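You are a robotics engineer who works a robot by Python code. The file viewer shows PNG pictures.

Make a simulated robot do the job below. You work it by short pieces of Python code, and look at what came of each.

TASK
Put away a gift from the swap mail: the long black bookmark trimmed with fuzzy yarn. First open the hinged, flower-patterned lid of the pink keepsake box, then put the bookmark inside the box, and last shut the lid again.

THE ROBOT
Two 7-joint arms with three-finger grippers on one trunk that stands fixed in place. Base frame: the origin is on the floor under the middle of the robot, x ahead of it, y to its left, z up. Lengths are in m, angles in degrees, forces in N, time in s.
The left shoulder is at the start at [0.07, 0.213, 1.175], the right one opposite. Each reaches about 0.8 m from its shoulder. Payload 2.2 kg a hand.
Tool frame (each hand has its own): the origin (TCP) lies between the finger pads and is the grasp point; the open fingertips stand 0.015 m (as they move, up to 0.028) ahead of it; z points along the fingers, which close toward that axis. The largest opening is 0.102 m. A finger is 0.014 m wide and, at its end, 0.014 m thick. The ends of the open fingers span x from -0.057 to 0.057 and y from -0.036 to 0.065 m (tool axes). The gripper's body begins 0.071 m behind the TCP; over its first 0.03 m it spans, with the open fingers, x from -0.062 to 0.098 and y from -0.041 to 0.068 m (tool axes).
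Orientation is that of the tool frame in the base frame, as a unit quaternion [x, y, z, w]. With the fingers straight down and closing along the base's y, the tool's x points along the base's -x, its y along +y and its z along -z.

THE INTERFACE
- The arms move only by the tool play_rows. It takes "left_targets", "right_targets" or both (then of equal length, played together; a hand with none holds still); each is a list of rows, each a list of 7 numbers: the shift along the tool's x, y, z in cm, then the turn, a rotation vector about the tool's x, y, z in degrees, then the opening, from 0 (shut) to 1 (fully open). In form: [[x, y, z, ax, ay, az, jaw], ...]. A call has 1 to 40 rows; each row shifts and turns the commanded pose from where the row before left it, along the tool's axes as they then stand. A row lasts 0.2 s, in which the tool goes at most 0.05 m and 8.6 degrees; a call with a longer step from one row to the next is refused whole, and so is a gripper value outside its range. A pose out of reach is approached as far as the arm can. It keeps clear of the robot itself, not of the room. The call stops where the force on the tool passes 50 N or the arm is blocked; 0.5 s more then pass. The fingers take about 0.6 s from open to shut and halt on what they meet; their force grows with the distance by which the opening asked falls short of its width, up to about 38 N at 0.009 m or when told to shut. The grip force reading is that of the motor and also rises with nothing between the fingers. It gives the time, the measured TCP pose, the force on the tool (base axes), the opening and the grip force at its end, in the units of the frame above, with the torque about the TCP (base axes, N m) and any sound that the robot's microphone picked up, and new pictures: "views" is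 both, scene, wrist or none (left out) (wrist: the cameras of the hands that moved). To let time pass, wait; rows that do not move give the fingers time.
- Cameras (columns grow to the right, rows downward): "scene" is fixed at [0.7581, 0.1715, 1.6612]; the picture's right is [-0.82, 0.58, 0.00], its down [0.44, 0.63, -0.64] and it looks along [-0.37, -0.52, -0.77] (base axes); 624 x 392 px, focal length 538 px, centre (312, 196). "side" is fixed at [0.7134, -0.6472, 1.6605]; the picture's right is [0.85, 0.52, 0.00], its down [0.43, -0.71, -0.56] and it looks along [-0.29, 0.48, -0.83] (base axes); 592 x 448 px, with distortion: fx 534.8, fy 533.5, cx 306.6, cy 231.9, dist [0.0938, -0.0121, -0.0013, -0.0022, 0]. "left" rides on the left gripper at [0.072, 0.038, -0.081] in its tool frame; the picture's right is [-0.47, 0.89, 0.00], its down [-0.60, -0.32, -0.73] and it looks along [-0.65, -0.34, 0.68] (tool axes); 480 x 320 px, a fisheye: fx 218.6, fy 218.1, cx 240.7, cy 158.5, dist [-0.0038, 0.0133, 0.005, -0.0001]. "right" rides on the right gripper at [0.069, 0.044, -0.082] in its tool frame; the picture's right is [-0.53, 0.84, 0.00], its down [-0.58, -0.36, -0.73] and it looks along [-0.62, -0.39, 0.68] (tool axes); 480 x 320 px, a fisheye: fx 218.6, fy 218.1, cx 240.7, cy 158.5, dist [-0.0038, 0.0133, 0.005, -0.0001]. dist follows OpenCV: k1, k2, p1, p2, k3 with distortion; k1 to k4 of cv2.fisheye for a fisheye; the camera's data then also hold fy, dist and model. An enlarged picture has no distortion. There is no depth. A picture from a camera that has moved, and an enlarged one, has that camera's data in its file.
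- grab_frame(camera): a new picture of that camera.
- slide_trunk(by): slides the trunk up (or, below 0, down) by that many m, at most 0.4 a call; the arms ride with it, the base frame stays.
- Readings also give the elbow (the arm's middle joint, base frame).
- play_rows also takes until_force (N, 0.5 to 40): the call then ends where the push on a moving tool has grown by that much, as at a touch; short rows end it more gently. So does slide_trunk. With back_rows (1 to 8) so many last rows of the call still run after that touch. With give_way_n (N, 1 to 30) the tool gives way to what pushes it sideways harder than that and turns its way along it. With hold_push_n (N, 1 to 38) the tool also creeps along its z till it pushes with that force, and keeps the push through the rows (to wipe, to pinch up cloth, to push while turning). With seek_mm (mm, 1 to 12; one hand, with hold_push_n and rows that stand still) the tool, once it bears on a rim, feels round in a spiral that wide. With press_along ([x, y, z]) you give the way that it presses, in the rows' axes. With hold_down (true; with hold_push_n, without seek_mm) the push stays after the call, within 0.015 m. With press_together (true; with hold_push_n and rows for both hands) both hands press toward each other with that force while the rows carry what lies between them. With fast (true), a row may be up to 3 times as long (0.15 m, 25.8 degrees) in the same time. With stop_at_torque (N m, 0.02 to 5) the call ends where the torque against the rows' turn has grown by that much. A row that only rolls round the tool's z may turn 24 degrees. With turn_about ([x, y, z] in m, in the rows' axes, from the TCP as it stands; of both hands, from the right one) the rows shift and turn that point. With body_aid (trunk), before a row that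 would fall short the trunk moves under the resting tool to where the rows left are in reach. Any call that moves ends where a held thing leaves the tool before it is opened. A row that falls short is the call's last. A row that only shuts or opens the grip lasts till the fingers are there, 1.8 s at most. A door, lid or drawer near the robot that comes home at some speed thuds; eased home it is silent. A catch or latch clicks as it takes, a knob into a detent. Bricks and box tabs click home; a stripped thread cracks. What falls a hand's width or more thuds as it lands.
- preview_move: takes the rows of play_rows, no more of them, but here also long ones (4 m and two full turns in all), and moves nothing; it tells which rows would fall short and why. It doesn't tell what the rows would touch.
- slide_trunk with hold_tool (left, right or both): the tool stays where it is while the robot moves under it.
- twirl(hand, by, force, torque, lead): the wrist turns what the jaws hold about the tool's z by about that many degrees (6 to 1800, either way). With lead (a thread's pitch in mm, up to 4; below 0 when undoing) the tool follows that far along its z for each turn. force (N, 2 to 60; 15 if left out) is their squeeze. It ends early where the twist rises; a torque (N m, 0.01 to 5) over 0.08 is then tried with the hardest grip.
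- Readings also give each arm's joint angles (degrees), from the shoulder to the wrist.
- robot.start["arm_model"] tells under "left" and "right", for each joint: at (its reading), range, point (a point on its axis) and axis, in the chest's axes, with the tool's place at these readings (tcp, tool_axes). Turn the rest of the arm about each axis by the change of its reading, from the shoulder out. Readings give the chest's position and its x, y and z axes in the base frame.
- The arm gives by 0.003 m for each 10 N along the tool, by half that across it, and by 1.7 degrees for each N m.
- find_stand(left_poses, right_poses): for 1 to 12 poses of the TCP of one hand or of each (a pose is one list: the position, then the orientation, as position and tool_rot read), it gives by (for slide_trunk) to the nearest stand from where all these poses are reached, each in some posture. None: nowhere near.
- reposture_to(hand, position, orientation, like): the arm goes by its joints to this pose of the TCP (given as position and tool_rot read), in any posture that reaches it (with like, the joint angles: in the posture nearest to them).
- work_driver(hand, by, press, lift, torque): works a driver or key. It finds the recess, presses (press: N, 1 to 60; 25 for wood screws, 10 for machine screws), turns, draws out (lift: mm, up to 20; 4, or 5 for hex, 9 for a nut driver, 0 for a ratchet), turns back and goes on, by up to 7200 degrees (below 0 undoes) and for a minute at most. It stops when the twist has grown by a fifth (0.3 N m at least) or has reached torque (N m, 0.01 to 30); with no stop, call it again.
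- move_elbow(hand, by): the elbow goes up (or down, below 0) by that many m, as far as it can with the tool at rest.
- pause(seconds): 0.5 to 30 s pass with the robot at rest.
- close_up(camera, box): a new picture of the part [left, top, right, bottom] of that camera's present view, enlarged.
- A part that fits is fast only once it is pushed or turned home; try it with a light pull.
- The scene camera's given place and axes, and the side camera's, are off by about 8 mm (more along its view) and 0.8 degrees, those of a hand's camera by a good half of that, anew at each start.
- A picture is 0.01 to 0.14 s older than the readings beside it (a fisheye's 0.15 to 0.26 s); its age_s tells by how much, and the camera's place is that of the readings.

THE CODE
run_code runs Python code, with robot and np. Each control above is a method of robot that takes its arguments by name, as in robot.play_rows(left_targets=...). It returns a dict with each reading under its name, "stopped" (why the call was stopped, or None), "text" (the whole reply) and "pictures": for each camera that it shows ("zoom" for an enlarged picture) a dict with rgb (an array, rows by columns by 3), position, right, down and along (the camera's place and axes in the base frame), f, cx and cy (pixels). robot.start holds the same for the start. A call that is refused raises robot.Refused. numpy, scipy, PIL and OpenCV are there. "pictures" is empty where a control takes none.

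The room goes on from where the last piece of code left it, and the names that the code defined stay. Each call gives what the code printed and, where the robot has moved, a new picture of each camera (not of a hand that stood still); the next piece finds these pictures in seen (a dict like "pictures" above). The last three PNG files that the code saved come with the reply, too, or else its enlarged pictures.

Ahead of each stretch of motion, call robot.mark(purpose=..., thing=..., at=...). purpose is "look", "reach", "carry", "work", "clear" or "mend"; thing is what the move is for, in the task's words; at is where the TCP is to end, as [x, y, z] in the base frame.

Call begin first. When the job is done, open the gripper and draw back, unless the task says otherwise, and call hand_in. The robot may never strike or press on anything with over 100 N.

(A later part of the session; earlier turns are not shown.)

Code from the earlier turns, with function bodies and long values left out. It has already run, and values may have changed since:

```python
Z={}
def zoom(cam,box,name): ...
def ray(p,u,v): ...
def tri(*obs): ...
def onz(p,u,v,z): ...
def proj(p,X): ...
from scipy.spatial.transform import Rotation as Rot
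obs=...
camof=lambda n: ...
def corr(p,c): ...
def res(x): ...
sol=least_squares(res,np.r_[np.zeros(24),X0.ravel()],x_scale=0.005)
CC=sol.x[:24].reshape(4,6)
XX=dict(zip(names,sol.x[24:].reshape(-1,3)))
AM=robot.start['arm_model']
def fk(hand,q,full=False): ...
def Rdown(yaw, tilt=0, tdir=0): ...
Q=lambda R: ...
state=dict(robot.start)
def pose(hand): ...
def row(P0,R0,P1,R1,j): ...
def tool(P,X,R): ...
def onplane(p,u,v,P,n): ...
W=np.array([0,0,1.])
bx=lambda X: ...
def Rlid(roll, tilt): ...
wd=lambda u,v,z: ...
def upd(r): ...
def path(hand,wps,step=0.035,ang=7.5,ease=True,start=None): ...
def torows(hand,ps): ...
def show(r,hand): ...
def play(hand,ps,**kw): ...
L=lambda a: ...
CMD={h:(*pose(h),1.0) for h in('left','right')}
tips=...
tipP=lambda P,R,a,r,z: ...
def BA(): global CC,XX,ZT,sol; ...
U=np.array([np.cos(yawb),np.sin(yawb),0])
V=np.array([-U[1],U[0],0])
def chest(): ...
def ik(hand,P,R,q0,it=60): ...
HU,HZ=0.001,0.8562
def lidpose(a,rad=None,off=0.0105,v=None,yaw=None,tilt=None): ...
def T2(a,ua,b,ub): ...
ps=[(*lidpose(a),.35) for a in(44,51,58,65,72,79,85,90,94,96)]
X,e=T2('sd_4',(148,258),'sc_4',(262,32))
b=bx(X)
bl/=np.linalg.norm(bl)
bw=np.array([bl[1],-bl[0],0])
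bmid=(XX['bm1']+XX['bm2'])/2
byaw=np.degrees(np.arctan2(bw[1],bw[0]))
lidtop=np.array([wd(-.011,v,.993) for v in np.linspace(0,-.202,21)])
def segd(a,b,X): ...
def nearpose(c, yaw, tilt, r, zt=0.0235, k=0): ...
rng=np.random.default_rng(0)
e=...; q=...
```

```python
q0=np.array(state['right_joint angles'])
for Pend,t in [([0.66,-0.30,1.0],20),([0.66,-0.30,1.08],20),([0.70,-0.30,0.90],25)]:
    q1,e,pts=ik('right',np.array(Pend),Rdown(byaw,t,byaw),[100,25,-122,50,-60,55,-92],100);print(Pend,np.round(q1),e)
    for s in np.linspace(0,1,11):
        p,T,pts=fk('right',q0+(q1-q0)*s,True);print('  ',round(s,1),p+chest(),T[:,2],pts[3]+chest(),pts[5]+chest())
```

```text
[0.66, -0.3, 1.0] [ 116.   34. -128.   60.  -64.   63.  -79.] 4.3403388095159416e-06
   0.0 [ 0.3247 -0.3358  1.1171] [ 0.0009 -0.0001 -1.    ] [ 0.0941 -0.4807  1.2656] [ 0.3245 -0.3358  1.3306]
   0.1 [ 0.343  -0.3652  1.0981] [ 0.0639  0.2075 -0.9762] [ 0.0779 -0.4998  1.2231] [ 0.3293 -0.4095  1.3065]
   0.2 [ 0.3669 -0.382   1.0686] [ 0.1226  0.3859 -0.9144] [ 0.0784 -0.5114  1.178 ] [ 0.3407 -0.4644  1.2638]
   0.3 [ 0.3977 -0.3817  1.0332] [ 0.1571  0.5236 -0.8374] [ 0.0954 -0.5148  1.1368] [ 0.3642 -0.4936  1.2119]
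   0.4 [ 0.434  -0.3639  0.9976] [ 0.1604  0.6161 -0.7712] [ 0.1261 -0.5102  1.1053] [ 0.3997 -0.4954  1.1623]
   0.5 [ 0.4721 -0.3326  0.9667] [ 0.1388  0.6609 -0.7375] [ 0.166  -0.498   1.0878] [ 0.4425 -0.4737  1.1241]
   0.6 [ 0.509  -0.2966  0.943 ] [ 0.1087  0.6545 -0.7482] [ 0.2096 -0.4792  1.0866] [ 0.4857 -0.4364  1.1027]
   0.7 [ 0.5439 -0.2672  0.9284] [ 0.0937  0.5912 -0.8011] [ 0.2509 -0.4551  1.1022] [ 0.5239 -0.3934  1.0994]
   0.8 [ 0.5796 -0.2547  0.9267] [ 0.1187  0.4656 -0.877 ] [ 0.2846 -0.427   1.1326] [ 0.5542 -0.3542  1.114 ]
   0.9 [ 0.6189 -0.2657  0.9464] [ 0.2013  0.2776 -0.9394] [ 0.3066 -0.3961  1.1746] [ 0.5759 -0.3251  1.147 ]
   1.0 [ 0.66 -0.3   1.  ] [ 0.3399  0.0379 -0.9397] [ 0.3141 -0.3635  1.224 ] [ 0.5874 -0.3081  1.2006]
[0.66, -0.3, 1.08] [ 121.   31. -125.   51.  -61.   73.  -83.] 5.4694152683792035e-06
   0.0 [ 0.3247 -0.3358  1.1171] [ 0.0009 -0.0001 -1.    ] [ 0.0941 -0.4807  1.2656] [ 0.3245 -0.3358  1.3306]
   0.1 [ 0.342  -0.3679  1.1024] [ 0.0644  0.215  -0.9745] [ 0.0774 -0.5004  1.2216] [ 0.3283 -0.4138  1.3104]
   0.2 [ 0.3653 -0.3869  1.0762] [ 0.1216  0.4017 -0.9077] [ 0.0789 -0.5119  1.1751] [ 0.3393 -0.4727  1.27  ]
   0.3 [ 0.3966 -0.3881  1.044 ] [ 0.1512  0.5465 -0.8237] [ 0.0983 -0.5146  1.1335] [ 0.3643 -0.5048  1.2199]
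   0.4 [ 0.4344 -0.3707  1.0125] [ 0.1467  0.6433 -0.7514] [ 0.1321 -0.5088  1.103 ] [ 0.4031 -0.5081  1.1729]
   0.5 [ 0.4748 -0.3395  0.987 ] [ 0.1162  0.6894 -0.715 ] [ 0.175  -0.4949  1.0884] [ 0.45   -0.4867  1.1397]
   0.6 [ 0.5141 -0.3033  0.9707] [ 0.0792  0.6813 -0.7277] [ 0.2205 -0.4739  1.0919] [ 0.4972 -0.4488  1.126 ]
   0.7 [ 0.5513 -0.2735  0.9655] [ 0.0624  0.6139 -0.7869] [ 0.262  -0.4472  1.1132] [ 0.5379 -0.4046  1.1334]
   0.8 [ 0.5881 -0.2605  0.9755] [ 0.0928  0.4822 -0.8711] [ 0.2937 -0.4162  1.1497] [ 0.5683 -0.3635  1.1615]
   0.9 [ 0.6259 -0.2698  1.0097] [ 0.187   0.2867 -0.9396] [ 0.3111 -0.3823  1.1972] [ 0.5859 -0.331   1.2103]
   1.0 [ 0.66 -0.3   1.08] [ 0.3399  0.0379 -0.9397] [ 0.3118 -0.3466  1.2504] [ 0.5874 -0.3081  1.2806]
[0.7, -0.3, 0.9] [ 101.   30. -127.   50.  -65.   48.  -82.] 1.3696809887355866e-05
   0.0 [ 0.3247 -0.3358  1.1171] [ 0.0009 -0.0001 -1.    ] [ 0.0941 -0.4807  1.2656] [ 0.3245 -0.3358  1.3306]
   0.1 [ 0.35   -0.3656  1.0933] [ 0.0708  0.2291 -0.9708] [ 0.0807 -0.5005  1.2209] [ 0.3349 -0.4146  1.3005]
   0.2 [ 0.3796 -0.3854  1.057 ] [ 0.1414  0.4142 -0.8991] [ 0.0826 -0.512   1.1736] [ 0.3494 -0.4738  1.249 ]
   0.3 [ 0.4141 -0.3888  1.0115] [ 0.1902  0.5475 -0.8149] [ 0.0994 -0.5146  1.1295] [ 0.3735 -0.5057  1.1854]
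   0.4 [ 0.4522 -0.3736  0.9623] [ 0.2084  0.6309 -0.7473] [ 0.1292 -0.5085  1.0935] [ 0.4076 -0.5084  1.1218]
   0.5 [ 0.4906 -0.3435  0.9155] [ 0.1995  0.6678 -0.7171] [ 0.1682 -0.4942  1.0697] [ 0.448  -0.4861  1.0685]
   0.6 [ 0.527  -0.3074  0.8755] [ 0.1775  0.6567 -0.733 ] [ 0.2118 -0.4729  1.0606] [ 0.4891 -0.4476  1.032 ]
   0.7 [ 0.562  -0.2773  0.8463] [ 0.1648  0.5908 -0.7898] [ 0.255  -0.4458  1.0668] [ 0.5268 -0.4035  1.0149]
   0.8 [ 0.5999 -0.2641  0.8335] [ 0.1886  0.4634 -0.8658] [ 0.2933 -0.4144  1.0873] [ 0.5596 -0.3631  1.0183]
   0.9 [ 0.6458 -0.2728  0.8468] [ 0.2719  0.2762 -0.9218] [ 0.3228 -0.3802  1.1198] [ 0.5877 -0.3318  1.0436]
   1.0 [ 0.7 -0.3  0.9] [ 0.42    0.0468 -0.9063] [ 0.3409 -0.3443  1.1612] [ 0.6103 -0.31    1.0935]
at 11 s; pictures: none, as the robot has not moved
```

```python
from scipy.optimize import minimize
rg=np.array(AM['right']['range']);Rgoal=Rdown(byaw,25,byaw);Pgoal=np.array([.70,-.30,.92])
def trace(q1,n=15):
    out=[fk('right',q0+(q1-q0)*s,True) for s in np.linspace(0,1,n)]
    return np.array([o[0] for o in out])+chest(),[o[1] for o in out],np.array([o[2] for o in out])+chest()
def cost(q1):
    P,T,pts=trace(q1)
    ln=np.linalg.norm(np.diff(P,axis=0),axis=1).sum()+np.linalg.norm(P[-1]-Pgoal)
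    an=sum(Rot.from_matrix(a.T@b).magnitude() for a,b in zip(T,T[1:]+[Rgoal]))
    c=ln+0.12*an
    c+=20*max(0,1.085-P[:,2].min())+20*max(0,min(P[0,2],P[-1,2])-0.035-P[:,2].min())
    c+=0.02*max(0,q1[1]-55)+0.02*max(0,95-q1[0])
    return c
best=[]
for qi in([121,31,-125,51,-61,73,-83],[110,50,-100,80,-70,95,-100],[130,50,-110,70,-70,100,-90]):
    s=minimize(cost,np.array(qi,float),method='Powell',bounds=[(a+8,b-8) for a,b in rg],options=dict(maxfev=900));best.append((s.fun,s.x));print(s.fun,np.round(s.x))
q1=min(best,key=lambda b:b[0])[1];P,T,pts=trace(q1)
for i in range(len(P)):print(P[i],T[i][:,2],round(np.degrees(np.arctan2(T[i][1,1],T[i][0,1]))),pts[i][3])
```

```text
0.9228853365171652 [ 148.   55. -129.   70.  -41.   95. -110.]
0.8542014016201788 [ 132.   55. -101.   80.  -66.   99.  -86.]
0.895959536433346 [ 138.   55. -111.   70.  -60.  100.  -98.]
[ 0.3247 -0.3358  1.1171] [ 0.0009 -0.0001 -1.    ] 90 [ 0.0941 -0.4807  1.2656]
[ 0.3271 -0.3578  1.1176] [ 0.0469  0.0885 -0.995 ] 80 [ 0.077  -0.4919  1.244 ]
[ 0.3311 -0.3749  1.114 ] [ 0.0904  0.1775 -0.98  ] 72 [ 0.0671 -0.501   1.2198]
[ 0.3379 -0.3865  1.1075] [ 0.1273  0.2633 -0.9563] 65 [ 0.0647 -0.5079  1.1952]
[ 0.3483 -0.392   1.0998] [ 0.1544  0.3419 -0.9269] 58 [ 0.0697 -0.5125  1.1721]
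[ 0.3621 -0.3916  1.0925] [ 0.1701  0.41   -0.8961] 53 [ 0.0812 -0.5147  1.1524]
[ 0.3788 -0.3858  1.0872] [ 0.1744  0.4643 -0.8683] 48 [ 0.0982 -0.5145  1.1376]
[ 0.3975 -0.3755  1.085 ] [ 0.1693  0.5022 -0.848 ] 43 [ 0.119  -0.5121  1.1291]
[ 0.4168 -0.3621  1.0866] [ 0.1585  0.5213 -0.8385] 40 [ 0.1418 -0.5075  1.1276]
[ 0.4357 -0.3472  1.0922] [ 0.147   0.5199 -0.8415] 38 [ 0.1648 -0.5008  1.1335]
[ 0.4533 -0.3327  1.1019] [ 0.1403  0.4972 -0.8562] 36 [ 0.1859 -0.4923  1.1466]
[ 0.4691 -0.3204  1.1156] [ 0.1433  0.4527 -0.88  ] 34 [ 0.2034 -0.4822  1.1661]
[ 0.4824 -0.3121  1.1334] [ 0.16    0.3871 -0.908 ] 32 [ 0.2158 -0.4706  1.1911]
[ 0.493  -0.3092  1.1557] [ 0.1919  0.3018 -0.9339] 28 [ 0.2217 -0.4578  1.2202]
[ 0.5001 -0.3128  1.1833] [ 0.2382  0.1988 -0.9506] 24 [ 0.2203 -0.444   1.2517]
at 11 s; pictures: none, as the robot has not moved
```

```python
def cost(q1):
    P,T,pts=trace(q1,11)
    ln=np.linalg.norm(np.diff(P,axis=0),axis=1).sum()+np.linalg.norm(P[-1]-Pgoal)
    an=sum(Rot.from_matrix(a.T@b).magnitude() for a,b in zip(T,T[1:]+[Rgoal]))
    return ln+0.12*an+300*np.sum(np.maximum(0,1.085-P[:,2])**2)+300*max(0,1.12-P[-1,2])**2
bd=[(a+8,b-8) for a,b in rg];bd[1]=(0,52);bd[2]=(-130,-60)
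s=minimize(cost,q1,method='L-BFGS-B',bounds=bd,options=dict(maxfun=900,eps=1e-2));q1=s.x;print(s.fun,np.round(q1))
P,T,pts=trace(q1)
for i in range(len(P)):print(P[i],T[i][:,2],round(np.degrees(np.arctan2(T[i][1,1],T[i][0,1]))),pts[i][3])
Pm,Rm=P[-1],T[-1]
Pp,Rp=nearpose(bmid-bw*0.014+0.04*W,byaw,25,0.045)
q=q1
for p_,R_,j in path('right',[(Pp,Rp,.75)],start=(Pm,Rm,1)):
    q,e,pts=ik('right',p_,R_,q);print(p_,np.round(q),pts[3],round(segd(pts[3],pts[5],lidtop),3),round(segd(pts[5],p_,lidtop),3))
```

```text
0.8085951934215286 [100.  52. -60.  86. -84. 107. -81.]
[ 0.3247 -0.3358  1.1171] [ 0.0009 -0.0001 -1.    ] 90 [ 0.0941 -0.4807  1.2656]
[ 0.3294 -0.357   1.1181] [ 0.0539  0.0635 -0.9965] 81 [ 0.0812 -0.4918  1.2438]
[ 0.3349 -0.3748  1.1156] [ 0.1017  0.1261 -0.9868] 73 [ 0.0739 -0.5009  1.2202]
[ 0.3422 -0.3884  1.1103] [ 0.1428  0.1867 -0.972 ] 66 [ 0.0725 -0.5077  1.1962]
[ 0.3519 -0.3972  1.1034] [ 0.1761  0.2437 -0.9537] 60 [ 0.0768 -0.5123  1.1729]
[ 0.3643 -0.401   1.096 ] [ 0.2007  0.2955 -0.934 ] 54 [ 0.0866 -0.5145  1.1517]
[ 0.3795 -0.3997  1.0893] [ 0.2168  0.3403 -0.915 ] 49 [ 0.1013 -0.5143  1.1337]
[ 0.397  -0.3937  1.0845] [ 0.225   0.3762 -0.8988] 44 [ 0.12   -0.5119  1.1198]
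[ 0.416  -0.3832  1.0824] [ 0.2268  0.4013 -0.8874] 40 [ 0.1418 -0.5071  1.1109]
[ 0.4358 -0.3691  1.0838] [ 0.2246  0.4135 -0.8824] 37 [ 0.1656 -0.5001  1.1075]
[ 0.4554 -0.3521  1.0888] [ 0.2214  0.4113 -0.8842] 35 [ 0.19   -0.4909  1.1098]
[ 0.4741 -0.3333  1.0977] [ 0.2205  0.3933 -0.8926] 33 [ 0.2138 -0.4797  1.118 ]
[ 0.4912 -0.3138  1.1103] [ 0.2254  0.3584 -0.9059] 31 [ 0.2358 -0.4667  1.1318]
[ 0.5062 -0.2944  1.1266] [ 0.2391  0.3064 -0.9214] 29 [ 0.255  -0.4519  1.1506]
[ 0.5188 -0.2763  1.1462] [ 0.2638  0.2374 -0.9349] 28 [ 0.2702 -0.4355  1.1738]
[ 0.5299 -0.2776  1.1307] [ 98.  52. -61.  86. -86. 105. -81.] [ 0.2715 -0.4356  1.1672] 0.256 0.165
[ 0.55   -0.28    1.1024] [ 95.  52. -62.  85. -89. 100. -81.] [ 0.2747 -0.4346  1.1557] 0.239 0.155
[ 0.5701 -0.2825  1.0742] [ 92.  51. -64.  84. -92.  96. -80.] [ 0.279  -0.4317  1.1448] 0.221 0.152
[ 0.5903 -0.2849  1.0459] [ 89.  50. -65.  81. -95.  92. -80.] [ 0.2845 -0.427   1.1342] 0.201 0.157
[ 0.6104 -0.2873  1.0177] [ 87.  48. -67.  78. -98.  88. -80.] [ 0.2912 -0.4203  1.1238] 0.18 0.165
[ 0.6305 -0.2897  0.9894] [  84.   46.  -68.   74. -101.   83.  -80.] [ 0.299  -0.4113  1.1135] 0.159 0.171
[ 0.6506 -0.2922  0.9612] [  82.   43.  -69.   69. -104.   79.  -80.] [ 0.3079 -0.3996  1.1034] 0.138 0.177
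[ 0.6708 -0.2946  0.9329] [  80.   40.  -70.   62. -106.   75.  -81.] [ 0.318  -0.3844  1.0935] 0.117 0.182
[ 0.6909 -0.297   0.9046] [  79.   35.  -71.   54. -108.   70.  -82.] [ 0.3294 -0.3643  1.0841] 0.098 0.186
[ 0.706  -0.2988  0.8834] [  78.   31.  -71.   45. -108.   67.  -84.] [ 0.3392 -0.3439  1.0779] 0.085 0.189
[ 0.713  -0.2997  0.8736] [  78.   28.  -71.   40. -109.   65.  -86.] [ 0.3444 -0.3317  1.0756] 0.08 0.191
at 11 s; pictures: none, as the robot has not moved
```

```python
bd[2]=(-130,-105);bd[1]=(0,50)
s=minimize(cost,np.array([132,50,-105,80,-66,99,-86.]),method='L-BFGS-B',bounds=bd,options=dict(maxfun=900,eps=1e-2));q1=s.x;print(s.fun,np.round(q1))
P,T,pts=trace(q1)
for i in range(len(P)):print(P[i],T[i][:,2],round(np.degrees(np.arctan2(T[i][1,1],T[i][0,1]))),pts[i][3])
Pm,Rm=P[-1],T[-1]
low=min(tipP(P[i],T[i],a,.065,.017)[2] for i in range(len(P)) for a in(90,210,-30));print('lowest tip',low)
assert low>1.025
robot.mark(purpose='reach',thing='long black bookmark trimmed with fuzzy yarn',at=L(nearpose(bmid-bw*0.014,byaw,25,0.045)[0]))
try:
    r=upd(robot.reposture_to(hand='right',position=L(Pm),orientation=Q(Rm),like=L(q1)));show(r,'right');show(r,'left');CMD['right']=(*pose('right'),1.0)
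except robot.Refused as e: print('refused',e)
```

```text
0.8610384495010293 [ 140.   50. -105.  111.  -72.   87.  -38.]
[ 0.3247 -0.3358  1.1171] [ 0.0009 -0.0001 -1.    ] 90 [ 0.0941 -0.4807  1.2656]
[ 0.3246 -0.3516  1.1126] [ 0.0536  0.0814 -0.9952] 79 [ 0.0762 -0.4927  1.2422]
[ 0.3277 -0.3604  1.1052] [ 0.1024  0.1643 -0.9811] 69 [ 0.0666 -0.5022  1.2161]
[ 0.3347 -0.3617  1.0967] [ 0.1435  0.2444 -0.959 ] 60 [ 0.0656 -0.5091  1.1899]
[ 0.3454 -0.3558  1.0891] [ 0.1744  0.3174 -0.9321] 53 [ 0.073  -0.5134  1.1659]
[ 0.3591 -0.3431  1.0839] [ 0.1938  0.3794 -0.9047] 46 [ 0.0875 -0.5149  1.1463]
[ 0.3744 -0.3249  1.0821] [ 0.2028  0.4264 -0.8815] 40 [ 0.1076 -0.5136  1.133 ]
[ 0.3897 -0.3025  1.0841] [ 0.2044  0.4553 -0.8666] 35 [ 0.1314 -0.5098  1.1273]
[ 0.4038 -0.2778  1.0895] [ 0.2033  0.4635 -0.8625] 32 [ 0.1564 -0.5035  1.13  ]
[ 0.416  -0.2528  1.0975] [ 0.2056  0.4493 -0.8694] 29 [ 0.1803 -0.4949  1.141 ]
[ 0.4259 -0.2296  1.1073] [ 0.2168  0.4119 -0.8851] 26 [ 0.2009 -0.4843  1.1599]
[ 0.434  -0.2102  1.1183] [ 0.2418  0.3514 -0.9045] 23 [ 0.216  -0.4718  1.1855]
[ 0.441  -0.1965  1.1303] [ 0.2827  0.2692 -0.9207] 19 [ 0.224  -0.4578  1.2162]
[ 0.4476 -0.1901  1.1443] [ 0.3389  0.1673 -0.9258] 14 [ 0.2239 -0.4426  1.2501]
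[ 0.4538 -0.192   1.1614] [ 0.4062  0.0492 -0.9125] 8 [ 0.2148 -0.4264  1.2849]
lowest tip 1.0422046883725227
t 16.3 stopped: None
  position [0.4531, -0.1923, 1.1627]
  tool_rot [0.646, 0.734, 0.156, 0.137]
  contact_force [0.6, 0.5, -0.1]
  ft_torque [-0.01, 0.01, -0.04]
  finger_gap 0.0993
  finger_force 0.1
  joint angles [136.7, 50.4, -100.9, 110.7, -72.6, 88.9, -37.6]
  elbow [0.2202, -0.4275, 1.2779]
  chest [0.0007, -0.0003, 1.1244]  box coords [0.0204 0.0311 1.1627]
t 16.3 stopped: None
  position [0.4183, -0.2335, 0.9678]
  tool_rot [-0.225, 0.808, -0.531, -0.117]
  contact_force [0.0, 0.4, -0.2]
  ft_torque [-0.01, 0.0, 0.02]
  finger_gap 0.0348
  finger_force 0.0
  joint angles [85.1, 9.6, -97.5, 97.2, -100.6, 16.5, -56.9]
  elbow [0.3731, 0.234, 1.095]
  chest [0.0007, -0.0003, 1.1244]  box coords [-0.0216 -0.0026  0.9678]
at 16 s; pictures: scene, right, side
```

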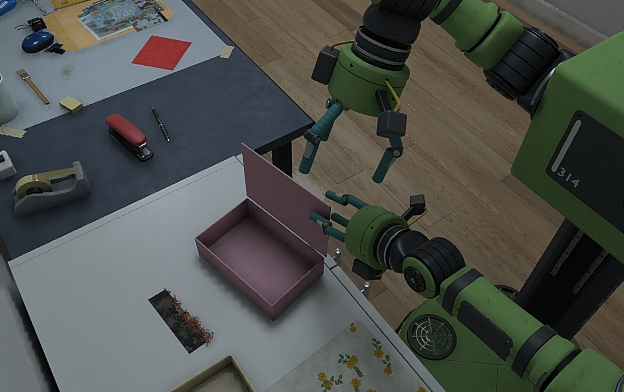

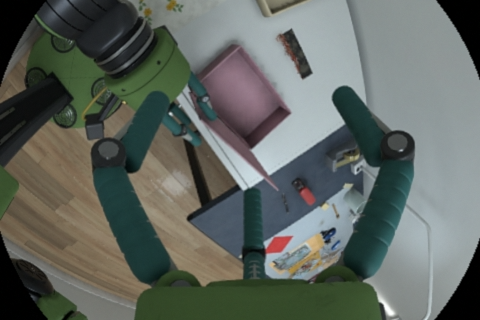

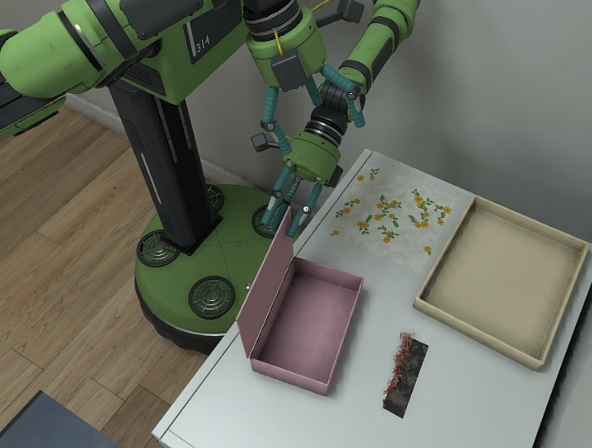

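```python
ztip=lambda r:0.028-0.0556*(1-np.sqrt(1-((r-0.0213)/0.0556)**2))
c0=bmid-bw*0.012
Pp,Rp=nearpose(c0+0.02*W,byaw,25,0.045,zt=ztip(.045))
ps=path('right',[(np.array([.63,-.27,1.03]),Rp,.85),(Pp,Rp,.76)],step=0.04)
q=state['right_joint angles']
for p_,R_,j in ps:
    q,e,pts=ik('right',p_,R_,q);print(p_,np.round(q),pts[3],round(segd(pts[3],pts[5],lidtop),3),round(segd(pts[5],p_,lidtop),3))
t=robot.preview_move(right_targets=torows('right',ps))['text'];print(t)
if t.startswith('every'):
    r=play('right',ps)
    zoom('right',[130,40,350,260],'r_5')
    zoom('side',[350,310,470,430],'sd_5')
    zoom('scene',[120,255,240,365],'sc_5')
```

```text
[ 0.4719 -0.201   1.1543] [ 135.   50. -102.  108.  -74.   88.  -40.] [ 0.2263 -0.4284  1.2707] 0.345 0.169
[ 0.5046 -0.216   1.1372] [ 131.   50. -104.  104.  -78.   85.  -45.] [ 0.2363 -0.4277  1.2605] 0.325 0.164
[ 0.5354 -0.23    1.1179] [ 128.   50. -105.   99.  -80.   82.  -49.] [ 0.2469 -0.4254  1.2505] 0.304 0.163
[ 0.564  -0.2428  1.0966] [ 124.   49. -107.   93.  -82.   78.  -53.] [ 0.258  -0.4216  1.2403] 0.283 0.167
[ 0.5903 -0.2541  1.0736] [ 120.   47. -108.   88.  -84.   75.  -57.] [ 0.2696 -0.4164  1.2297] 0.262 0.174
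[ 0.614  -0.2638  1.0492] [ 116.   46. -108.   83.  -84.   71.  -60.] [ 0.2813 -0.41    1.2183] 0.241 0.183
[ 0.635  -0.2718  1.0235] [ 112.   44. -109.   78.  -85.   68.  -63.] [ 0.293  -0.4026  1.206 ] 0.22 0.189
[ 0.6543 -0.279   0.9952] [ 108.   42. -109.   72.  -85.   65.  -66.] [ 0.3049 -0.3936  1.1916] 0.197 0.193
[ 0.6721 -0.2856  0.964 ] [ 104.   39. -109.   65.  -84.   61.  -70.] [ 0.317  -0.3827  1.1747] 0.173 0.195
[ 0.6883 -0.2913  0.9303] [  99.   36. -109.   58.  -83.   58.  -74.] [ 0.3288 -0.3693  1.1548] 0.147 0.194
[ 0.7024 -0.2959  0.8944] [  93.   32. -108.   49.  -82.   55.  -79.] [ 0.3401 -0.3519  1.1316] 0.12 0.191
[ 0.7116 -0.2985  0.8663] [  89.   29. -107.   41.  -80.   53.  -84.] [ 0.3481 -0.3348  1.1115] 0.098 0.187
[ 0.7154 -0.2994  0.8528] [  87.   27. -106.   37.  -79.   52.  -87.] [ 0.3516 -0.3247  1.1011] 0.088 0.186
every row is in reach
t 19.6 stopped: None
  position [0.7178, -0.2992, 0.8528]
  tool_rot [0.649, 0.729, 0.16, 0.147]
  contact_force [0.5, -0.2, -0.2]
  ft_torque [0.02, -0.03, 0.0]
  finger_gap 0.0744
  finger_force 0.0
  joint angles [85.8, 25.6, -103.3, 34.1, -80.6, 53.4, -88.3]
  elbow [0.3524, -0.3187, 1.0991]
  chest [0.0005, -0.0003, 1.1245]  box coords [ 0.2596 -0.1247  0.8528]
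  cmd-meas [-0.0024 -0.0002  0.    ] [ 0.3675  0.1397 -0.1958]
r_5 {'position': array([ 0.713 , -0.2292,  0.9439]), 'right': array([ 0.822 , -0.4407,  0.3606]), 'down': array([-0.5693, -0.6432,  0.5119]), 'along': array([ 0.0064, -0.6261, -0.7797]), 'f': 388.0, 'cx': 241.7, 'cy': 262.0, 'age_s': 0.21, 'rgb': (480, 480, 3)}
sd_5 {'position': array([ 0.7134, -0.6472,  1.6605]), 'right': array([0.8534, 0.5212, 0.    ]), 'down': array([ 0.4329, -0.7088, -0.5569]), 'along': array([-0.2903,  0.4753, -0.8306]), 'f': 2028.7, 'cx': -93.2, 'cy': -294.6, 'age_s': 0.095, 'rgb': (450, 592, 3)}
sc_5 {'position': array([0.7581, 0.1715, 1.6612]), 'right': array([-0.8168,  0.5769,  0.    ]), 'down': array([ 0.4434,  0.6277, -0.6398]), 'along': array([-0.3691, -0.5226, -0.7685]), 'f': 1919.0, 'cx': 782.4, 'cy': -210.3, 'age_s': 0.112, 'rgb': (392, 624, 3)}
at 20 s; pictures: scene, right, side, r_5.png, sd_5.png, sc_5.png
```

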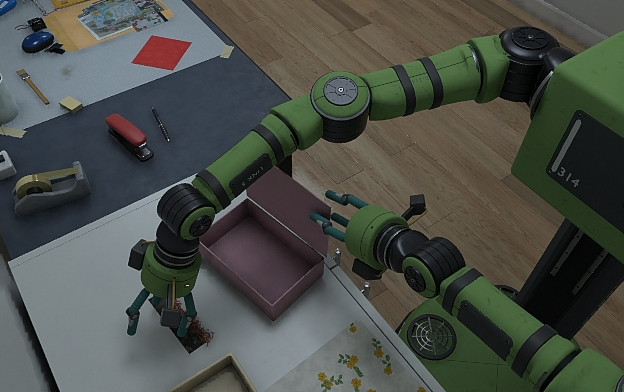

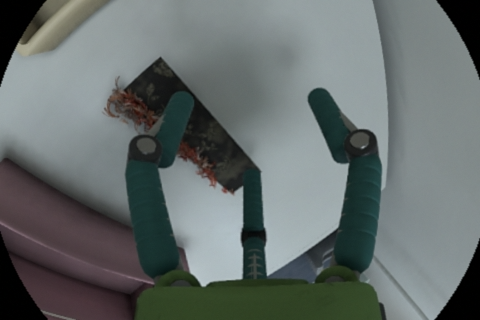

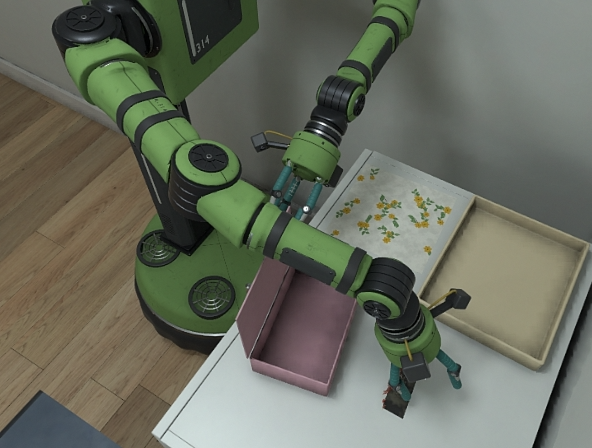

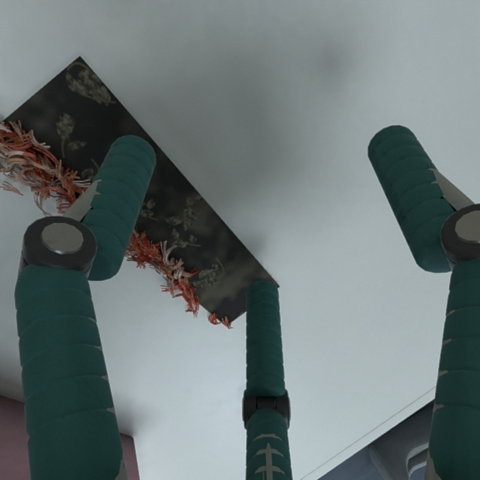

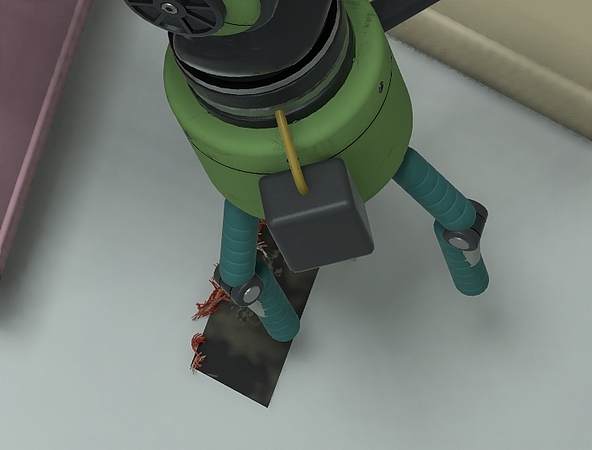

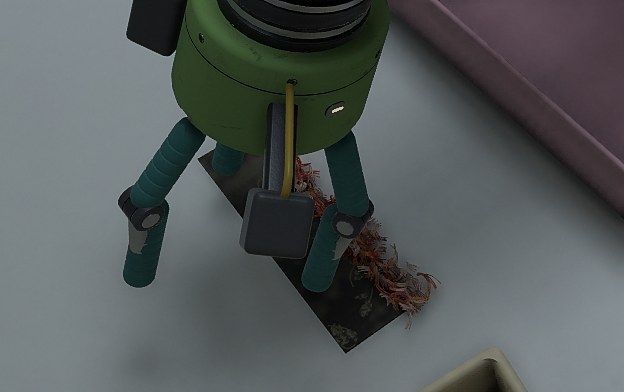

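```python
PR5,RR5=pose('right');r5=0.0744/2+.007
obs['bm2']+=[('r_5',80,56)];obs['bm1']+=[('r_5',280,286)]
dz=RR5[:,2]*(ztip(r5)-0.0005-.015)
tips+=[(n,u,v,PR5+dz,RR5,a,r5,0) for n,u,v,a in[('r_5',133,155,-30),('r_5',392,145,90),('r_5',263,291,210),('sd_5',284,333,210),('sd_5',473,286,90),('sc_5',139,279,90),('sc_5',317,284,-30),('sc_5',226,168,210)]]
BA();print(np.round(sol.fun[-48:-32],1))
bl=XX['bm2']-XX['bm1'];bl[2]=0;bl/=np.linalg.norm(bl);bw=np.array([bl[1],-bl[0],0]);bmid=(XX['bm1']+XX['bm2'])/2;print(bmid,np.degrees(np.arctan2(bw[1],bw[0])))
bb=lambda X:np.array([(X-bmid)@bw,(X-bmid)@bl,X[2]])
for a in(-30,210,90):print(a,bb(tipP(PR5,RR5,a,r5,ztip(r5))))
p=corr(Z['sd_bm'],CC[1])
for uv in[(205,305),(222,270),(244,215),(247,155),(268,110),(277,70),(283,232),(303,160),(327,95)]:print(uv,bb(onz(p,*uv,.804)))
```

```text
99.00015238176385 186 [[-0.0002 -0.0015 -0.0127  0.0117  0.0079  0.0016]
 [-0.0064  0.0037 -0.0057  0.0099 -0.0028 -0.0005]
 [-0.0016  0.007  -0.0026 -0.0157  0.0082 -0.0136]
 [ 0.0049  0.0068  0.0006 -0.0147  0.0099 -0.0126]] 0.026835731296447406
A [ 0.6137 -0.3978  0.8582] [ 0.1384 -0.2015  0.8582]
B [ 0.4775 -0.4247  0.8582] [-0.0003 -0.2016  0.8582]
C [ 0.4395 -0.2264  0.8584] [0.0005 0.0003 0.8584]
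D [ 0.5749 -0.1997  0.8581] [0.1386 0.0004 0.8581]
bm1 [ 0.7188 -0.3654  0.8012] [ 0.2478 -0.1899  0.8012]
bm2 [ 0.7046 -0.235   0.8008] [ 0.259  -0.0592  0.8008]
bm3 [ 0.6851 -0.3662  0.8012] [ 0.2146 -0.1842  0.8012]
Cb [ 0.4403 -0.2281  0.802 ] [ 0.0009 -0.0015  0.802 ]
Db [ 0.5653 -0.2037  0.801 ] [ 0.1284 -0.0016  0.801 ]
Ds [ 0.5452 -0.2053  0.8582] [0.1084 0.0007 0.8582]
[ 1.4 -0.1  0.6 -0.2  0.5 -1.4  1.3 -1.9 -0.3 -1.2  0.1 -0.4 -1.2 -0.5
 -0.4  0.5]
[ 0.7117 -0.3002  0.801 ] 6.200376071348349
-30 [-0.0043  0.0384  0.8223]
210 [-0.0038 -0.0382  0.8228]
90 [0.056  0.0006 0.8507]
(205, 305) [-0.0404 -0.044   0.804 ]
(222, 270) [-0.0392 -0.0284  0.804 ]
(244, 215) [-0.0391 -0.0039  0.804 ]
(247, 155) [-0.0465  0.0199  0.804 ]
(268, 110) [-0.0453  0.0416  0.804 ]
(277, 70) [-0.0479  0.0595  0.804 ]
(283, 232) [-0.0228 -0.0038  0.804 ]
(303, 160) [-0.0255  0.0275  0.804 ]
(327, 95) [-0.0257  0.058   0.804 ]
at 20 s; pictures: none, as the robot has not moved
```

```python
Pc,Rc,j=CMD['right']
ds=[.005,.010,.0135,.0155]+list(np.arange(.0167,.0262,.0011))
ps=[(Pc-W*d-bw*min(.002,d*.2),Rc,j) for d in ds]
r=play('right',ps,until_force=2.5);print(r['text'])
P_,R_=pose('right')
for a in(-30,210,90):print(a,bb(tipP(P_,R_,a,r5,ztip(r5))))
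zoom('right',[100,20,320,240],'r_6')
zoom('side',[365,345,445,425],'sd_6')
zoom('scene',[140,280,225,360],'sc_6')
```

```text
t 22.2 stopped: stopped in row 11 (right hand): the force on the tool changed by as much as was asked; the commanded pose now lies on the row's line, as far along as the tool got
  position [0.7148, -0.2994, 0.8337]
  tool_rot [0.649, 0.729, 0.16, 0.147]
  contact_force [0.2, -0.1, 0.6]
  ft_torque [0.01, 0.01, -0.01]
  finger_gap 0.0744
  finger_force 0.4
  joint angles [83.8, 25.3, -103.1, 33.3, -80.6, 51.7, -88.8]
  elbow [0.3519, -0.318, 1.0858]
  chest [0.0005, -0.0001, 1.1245]  box coords [ 0.2566 -0.1244  0.8337]
  cmd-meas [0. 0. 0.] [0. 0. 0.]
time: 22.2
left_position: [0.4182, -0.2334, 0.9679]
left_tool_rot: [-0.225, 0.808, -0.531, -0.117]
left_contact_force: [0.8, -0.7, 0.4]
left_ft_torque: [0.02, 0.0, 0.02]
left_finger_gap: 0.0348
left_finger_force: 0.2
left_joint angles: [85.1, 9.6, -97.5, 97.2, -100.6, 16.5, -56.9]
left_elbow: [0.3731, 0.234, 1.095]
right_position: [0.7148, -0.2994, 0.8337]
right_tool_rot: [0.649, 0.729, 0.16, 0.147]
right_contact_force: [0.2, -0.1, 0.6]
right_ft_torque: [0.01, 0.01, -0.01]
right_finger_gap: 0.0744
right_finger_force: 0.4
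right_joint angles: [83.8, 25.3, -103.1, 33.3, -80.6, 51.7, -88.8]
right_elbow: [0.3519, -0.318, 1.0858]
right joints allow a turn about the tool's z of: [260.0, -80.0]
trunk travel left (down, up): [-0.662, 0.278]
chest position: [0.0005, -0.0001, 1.1245]
chest axes: [[1.0, 0.0, 0.0001], [0.0, 1.0, -0.0001], [-0.0001, 0.0001, 1.0]]
stopped in row 11 (right hand): the force on the tool changed by as much as was asked; the commanded pose now lies on the row's line, as far along as the tool got
-30 [-0.0073  0.0385  0.8032]
210 [-0.0068 -0.0381  0.8037]
90 [0.053  0.0008 0.8316]
r_6 {'position': array([ 0.7114, -0.2304,  0.926 ]), 'right': array([ 0.8219, -0.4413,  0.3602]), 'down': array([-0.5696, -0.6431,  0.5119]), 'along': array([ 0.0057, -0.626 , -0.7799]), 'f': 358.3, 'cx': 320.1, 'cy': 314.9, 'age_s': 0.232, 'rgb': (480, 480, 3)}
sd_6 {'position': array([ 0.7134, -0.6472,  1.6605]), 'right': array([0.8534, 0.5212, 0.    ]), 'down': array([ 0.4329, -0.7088, -0.5569]), 'along': array([-0.2903,  0.4753, -0.8306]), 'f': 3050.6, 'cx': -261.2, 'cy': -641.8, 'age_s': 0.051, 'rgb': (450, 592, 3)}
sc_6 {'position': array([0.7581, 0.1715, 1.6612]), 'right': array([-0.8168,  0.5769,  0.    ]), 'down': array([ 0.4434,  0.6277, -0.6398]), 'along': array([-0.3691, -0.5226, -0.7685]), 'f': 2638.7, 'cx': 946.5, 'cy': -411.6, 'age_s': 0.067, 'rgb': (392, 624, 3)}
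at 22 s; pictures: scene, right, side, r_6.png, sd_6.png, sc_6.png
```

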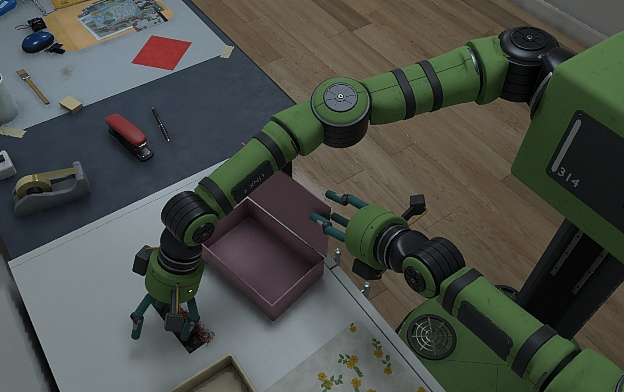

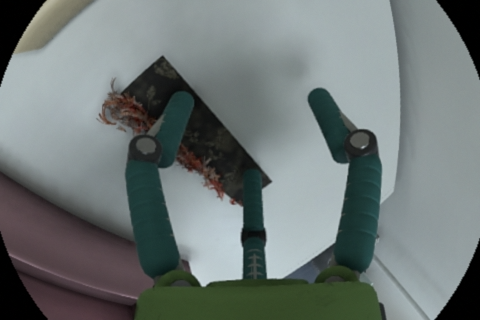

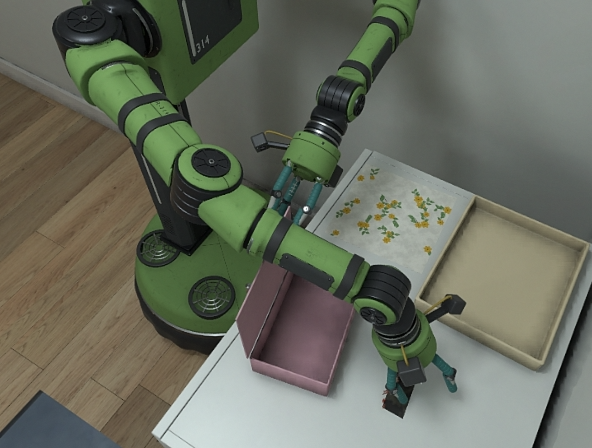

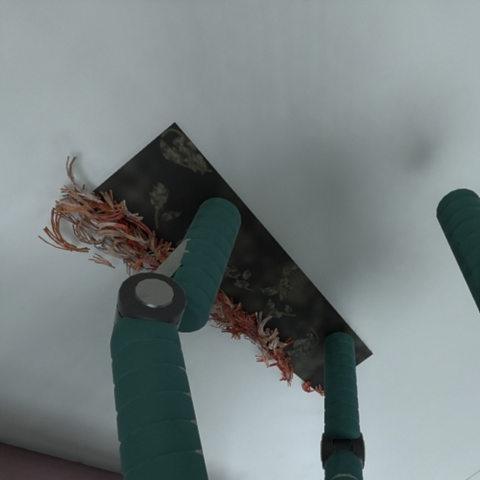

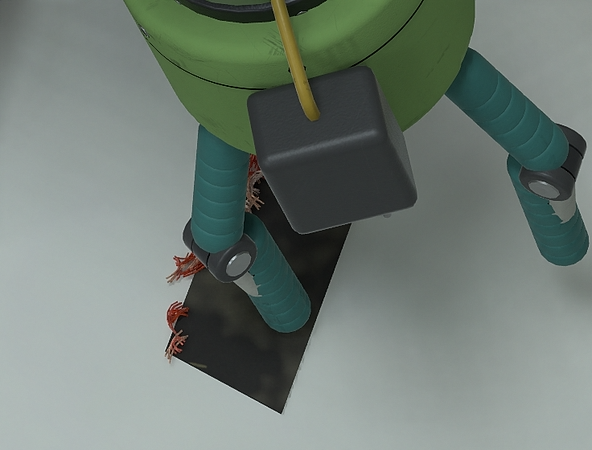

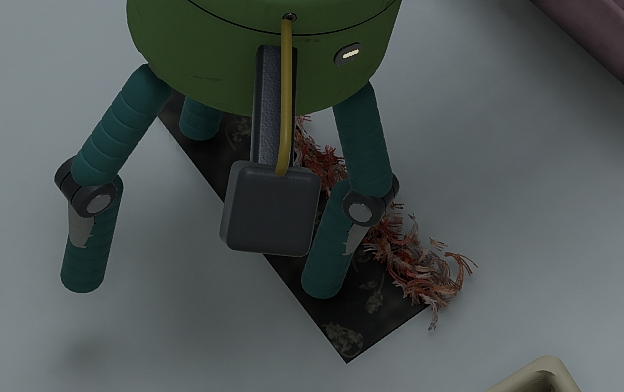

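```python
Pc,Rc,j=CMD['right']
Pn,Rn=nearpose(np.zeros(3),byaw,25,r5,zt=ztip(r5));cs=Pc-Pn;print(cs,bb(cs),bx(cs))
ce=wd(0.211+bb(cs)[0],-0.09,cs[2])
ps=[]
for s in [0,0.06,0.18,0.33,0.49,0.65,0.8,0.92,1.0]:
    P,R=nearpose(cs+(ce-cs)*s-W*0.0007,byaw+(11.1-byaw)*s,25-11*s,r5,zt=ztip(r5));ps.append((P,R,j))
q=state['right_joint angles']
for p_,R_,_ in ps:
    q,e,pts=ik('right',p_,R_,q);print(p_,np.round(q),pts[3],round(segd(pts[3],pts[5],lidtop),3))
t=robot.preview_move(right_targets=torows('right',ps))['text'];print(t)
if t.startswith('every'):
    robot.mark(purpose='work',thing='long black bookmark trimmed with fuzzy yarn (slide it within reach)',at=L(ps[-1][0]))
    r=play('right',ps,hold_push_n=3.5,press_along=L(Rc.T@(-W)))
    zoom('right',[100,20,320,240],'r_7')
    zoom('side',[320,280,440,400],'sd_7')
    zoom('scene',[160,260,280,380],'sc_7')
```

```text
[ 0.6992 -0.3011  0.8012] [-0.0125  0.0004  0.8012] [ 0.241  -0.1231  0.8012]
[ 0.7148 -0.2994  0.833 ] [  84.   26. -103.   34.  -81.   51.  -88.] [ 0.352  -0.3188  1.0869] 0.072
[ 0.7123 -0.2978  0.8328] [  84.   26. -103.   35.  -81.   52.  -88.] [ 0.3518 -0.3196  1.0879] 0.072
[ 0.7072 -0.2947  0.8324] [  84.   26. -104.   36.  -81.   53.  -88.] [ 0.3515 -0.321   1.0896] 0.074
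[ 0.7008 -0.2907  0.8319] [  85.   26. -104.   37.  -81.   55.  -87.] [ 0.3513 -0.3223  1.0915] 0.076
[ 0.6939 -0.2865  0.8314] [  85.   27. -104.   39.  -81.   57.  -87.] [ 0.3511 -0.3232  1.0935] 0.078
[ 0.6871 -0.2822  0.8308] [  86.   27. -105.   40.  -81.   58.  -87.] [ 0.3511 -0.3237  1.0952] 0.079
[ 0.6806 -0.2782  0.8302] [  86.   27. -105.   41.  -80.   60.  -86.] [ 0.3512 -0.3239  1.0967] 0.081
[ 0.6754 -0.2749  0.8298] [  86.   27. -105.   42.  -80.   61.  -86.] [ 0.3513 -0.3239  1.0978] 0.082
[ 0.672  -0.2728  0.8295] [  86.   27. -105.   42.  -80.   62.  -86.] [ 0.3514 -0.3238  1.0985] 0.082
every row is in reach
t 24.5 stopped: None
  position [0.6725, -0.2739, 0.8301]
  tool_rot [0.632, 0.765, 0.095, 0.077]
  contact_force [0.5, -0.8, 0.7]
  ft_torque [-0.01, 0.01, 0.02]
  finger_gap 0.0744
  finger_force 0.2
  joint angles [86.1, 26.4, -105.0, 41.2, -80.4, 62.4, -86.6]
  elbow [0.3526, -0.3219, 1.0993]
  chest [0.0004, -0.0002, 1.1245]  box coords [ 0.22   -0.0912  0.8301]
  cmd-meas [0. 0. 0.] [0. 0. 0.]
r_7 {'position': array([ 0.681 , -0.2012,  0.9202]), 'right': array([ 0.9064, -0.3689,  0.2061]), 'down': array([-0.4125, -0.6667,  0.6207]), 'along': array([-0.0916, -0.6477, -0.7565]), 'f': 358.3, 'cx': 320.1, 'cy': 314.9, 'age_s': 0.226, 'rgb': (480, 480, 3)}
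sd_7 {'position': array([ 0.7134, -0.6472,  1.6605]), 'right': array([0.8534, 0.5212, 0.    ]), 'down': array([ 0.4329, -0.7088, -0.5569]), 'along': array([-0.2903,  0.4753, -0.8306]), 'f': 2020.4, 'cx': 19.8, 'cy': -181.4, 'age_s': 0.078, 'rgb': (450, 592, 3)}
sc_7 {'position': array([0.7581, 0.1715, 1.6612]), 'right': array([-0.8168,  0.5769,  0.    ]), 'down': array([ 0.4434,  0.6277, -0.6398]), 'along': array([-0.3691, -0.5226, -0.7685]), 'f': 1759.1, 'cx': 612.5, 'cy': -209.1, 'age_s': 0.094, 'rgb': (392, 624, 3)}
at 25 s; pictures: scene, right, side, r_7.png, sd_7.png, sc_7.png
```

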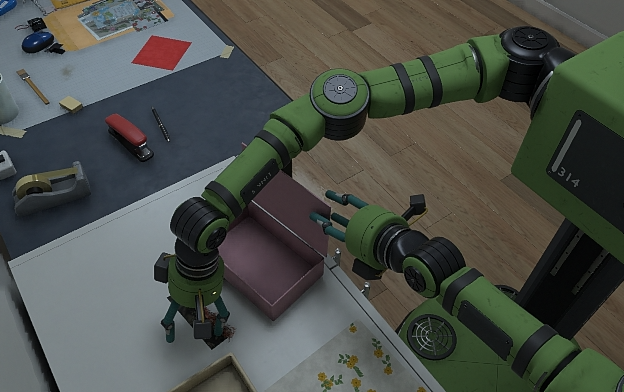

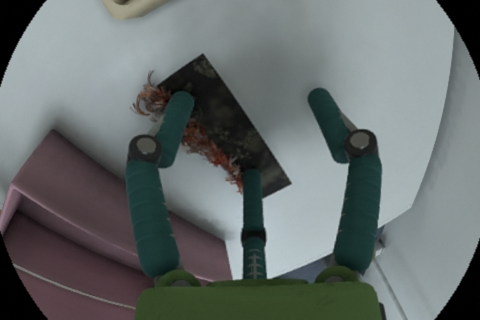

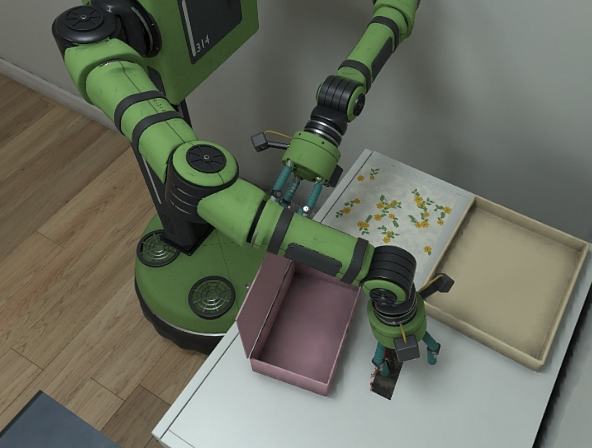

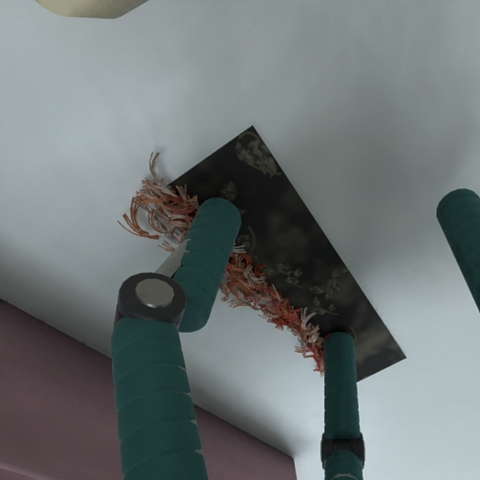

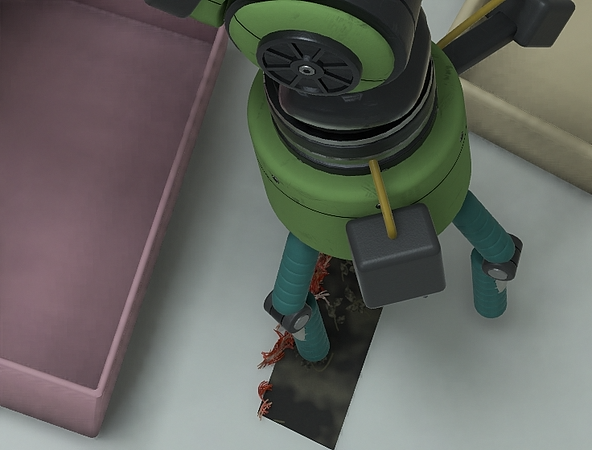

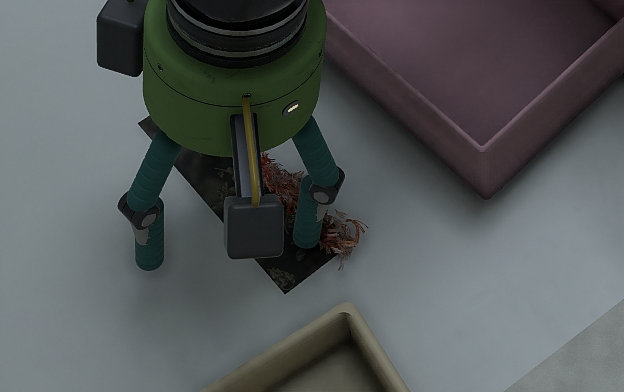

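```python
def OZ(n,u,v,z=.801): return onz(corr(Z[n],CC[camof(n)]),u,v,z)
print('check',OZ('r_6',175,122),OZ('r_6',373,354),XX['bm2'],XX['bm1'])
b2=OZ('r_7',252,125);b1=OZ('r_7',407,357);print(b2,OZ('sc_7',285,294),b1,OZ('sd_7',333,450),OZ('sc_7',137,123))
b2=(b2+OZ('sc_7',285,294))/2;b1=(b1+OZ('sd_7',333,450)+OZ('sc_7',137,123))/3
bl=(b2-b1)/np.linalg.norm(b2-b1);bw=np.array([bl[1],-bl[0],0]);bmid=(b1+b2)/2;byaw=np.degrees(np.arctan2(bw[1],bw[0]));print(bmid,bx(bmid),byaw)
P_,R_=pose('right')
for a in(-30,210,90):print(a,bb(tipP(P_,R_,a,r5,ztip(r5))))
Pg=bmid-bw*0.037+bl*0.005;Pg[2]=0.7995+ztip(.048);Rg=Rdown(byaw);print(Pg,bx(Pg))
q,e,pts=ik('right',Pg,Rg,state['right_joint angles']);print(np.round(q),e,pts[3],segd(pts[3],pts[5],lidtop))
print(robot.preview_move(right_targets=torows('right',[(Pg+0.02*W,Rg,.83),(Pg-0.003*W,Rg,.83)]))['text'])
```

```text
check [ 0.7065 -0.2356  0.801 ] [ 0.7189 -0.3668  0.801 ] [ 0.7046 -0.235   0.8008] [ 0.7188 -0.3654  0.8012]
[ 0.6734 -0.2193  0.801 ] [ 0.6718 -0.2195  0.801 ] [ 0.6913 -0.3493  0.801 ] [ 0.6902 -0.3497  0.801 ] [ 0.6909 -0.3503  0.801 ]
[ 0.6817 -0.2846  0.801 ] [ 0.227  -0.1035  0.801 ] 7.937673975347387
-30 [-0.0254  0.0493  0.8024]
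210 [-0.0215 -0.0271  0.8023]
90 [0.0408 0.0144 0.8185]
[ 0.6444 -0.2847  0.8207] [ 0.1903 -0.0964  0.8207]
[  82.   12. -105.   11.  -76.   79.  -99.] 0.002056999636128705 [ 0.3674 -0.2503  1.0777] 0.07328049638350641
right hand would fall short: row 2 (row 2: the arm is stretched; short by 0.012 m and 0.0 degrees; the last pose is in reach with the trunk moved by -0.05 m; with body_aid the robot looks for a place from which the rows are in reach)
at 25 s; pictures: scene, side
```

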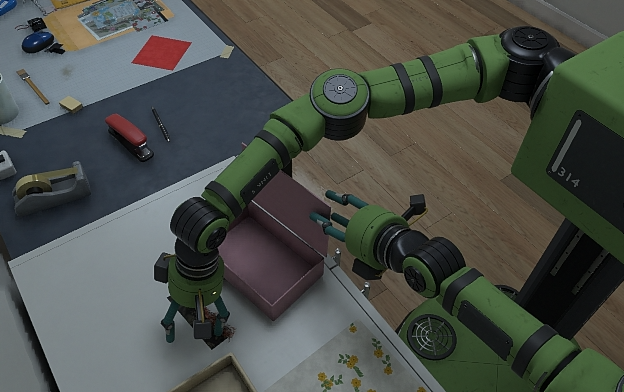

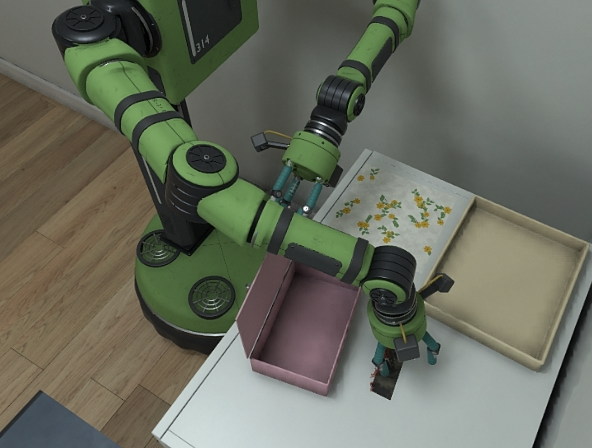

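```python
Pc,Rc,j=CMD['right']
dv=-0.0155*U+0.011*V
ps=[(Pc+dv*s-W*0.0018,Rc,j) for s in(0,.12,.4,.72,.93,1)]
robot.mark(purpose='work',thing='long black bookmark trimmed with fuzzy yarn (slide it within reach)',at=L(ps[-1][0]))
r=play('right',ps)
zoom('right',[100,20,320,240],'r_8')
zoom('side',[340,320,430,410],'sd_8')
zoom('scene',[170,280,260,360],'sc_8')
```

```text
t 26.1 stopped: None
  position [0.6554, -0.2668, 0.8294]
  tool_rot [0.632, 0.765, 0.094, 0.078]
  contact_force [0.2, -1.5, 4.2]
  ft_torque [-0.02, 0.03, 0.07]
  finger_gap 0.0744
  finger_force 0.0
  joint angles [87.8, 30.8, -106.7, 52.4, -83.2, 60.9, -79.3]
  elbow [0.3444, -0.3458, 1.1043]
  chest [0.0002, -0.0, 1.1245]  box coords [ 0.2046 -0.0809  0.8294]
  cmd-meas [-0.0002  0.0007 -0.0011] [0.1602 0.0152 0.0197]
r_8 {'position': array([ 0.6643, -0.1941,  0.9206]), 'right': array([ 0.9061, -0.37  ,  0.2053]), 'down': array([-0.4128, -0.6659,  0.6214]), 'along': array([-0.0932, -0.6478, -0.7561]), 'f': 358.3, 'cx': 320.1, 'cy': 314.9, 'age_s': 0.225, 'rgb': (480, 480, 3)}
sd_8 {'position': array([ 0.7134, -0.6472,  1.6605]), 'right': array([0.8534, 0.5212, 0.    ]), 'down': array([ 0.4329, -0.7088, -0.5569]), 'along': array([-0.2903,  0.4753, -0.8306]), 'f': 2704.4, 'cx': -98.5, 'cy': -444.3, 'age_s': 0.11, 'rgb': (450, 592, 3)}
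sc_8 {'position': array([0.7581, 0.1715, 1.6612]), 'right': array([-0.8168,  0.5769,  0.    ]), 'down': array([ 0.4434,  0.6277, -0.6398]), 'along': array([-0.3691, -0.5226, -0.7685]), 'f': 2638.7, 'cx': 787.3, 'cy': -411.6, 'age_s': 0.06, 'rgb': (392, 624, 3)}
at 26 s; pictures: scene, right, side, r_8.png, sd_8.png, sc_8.png
```

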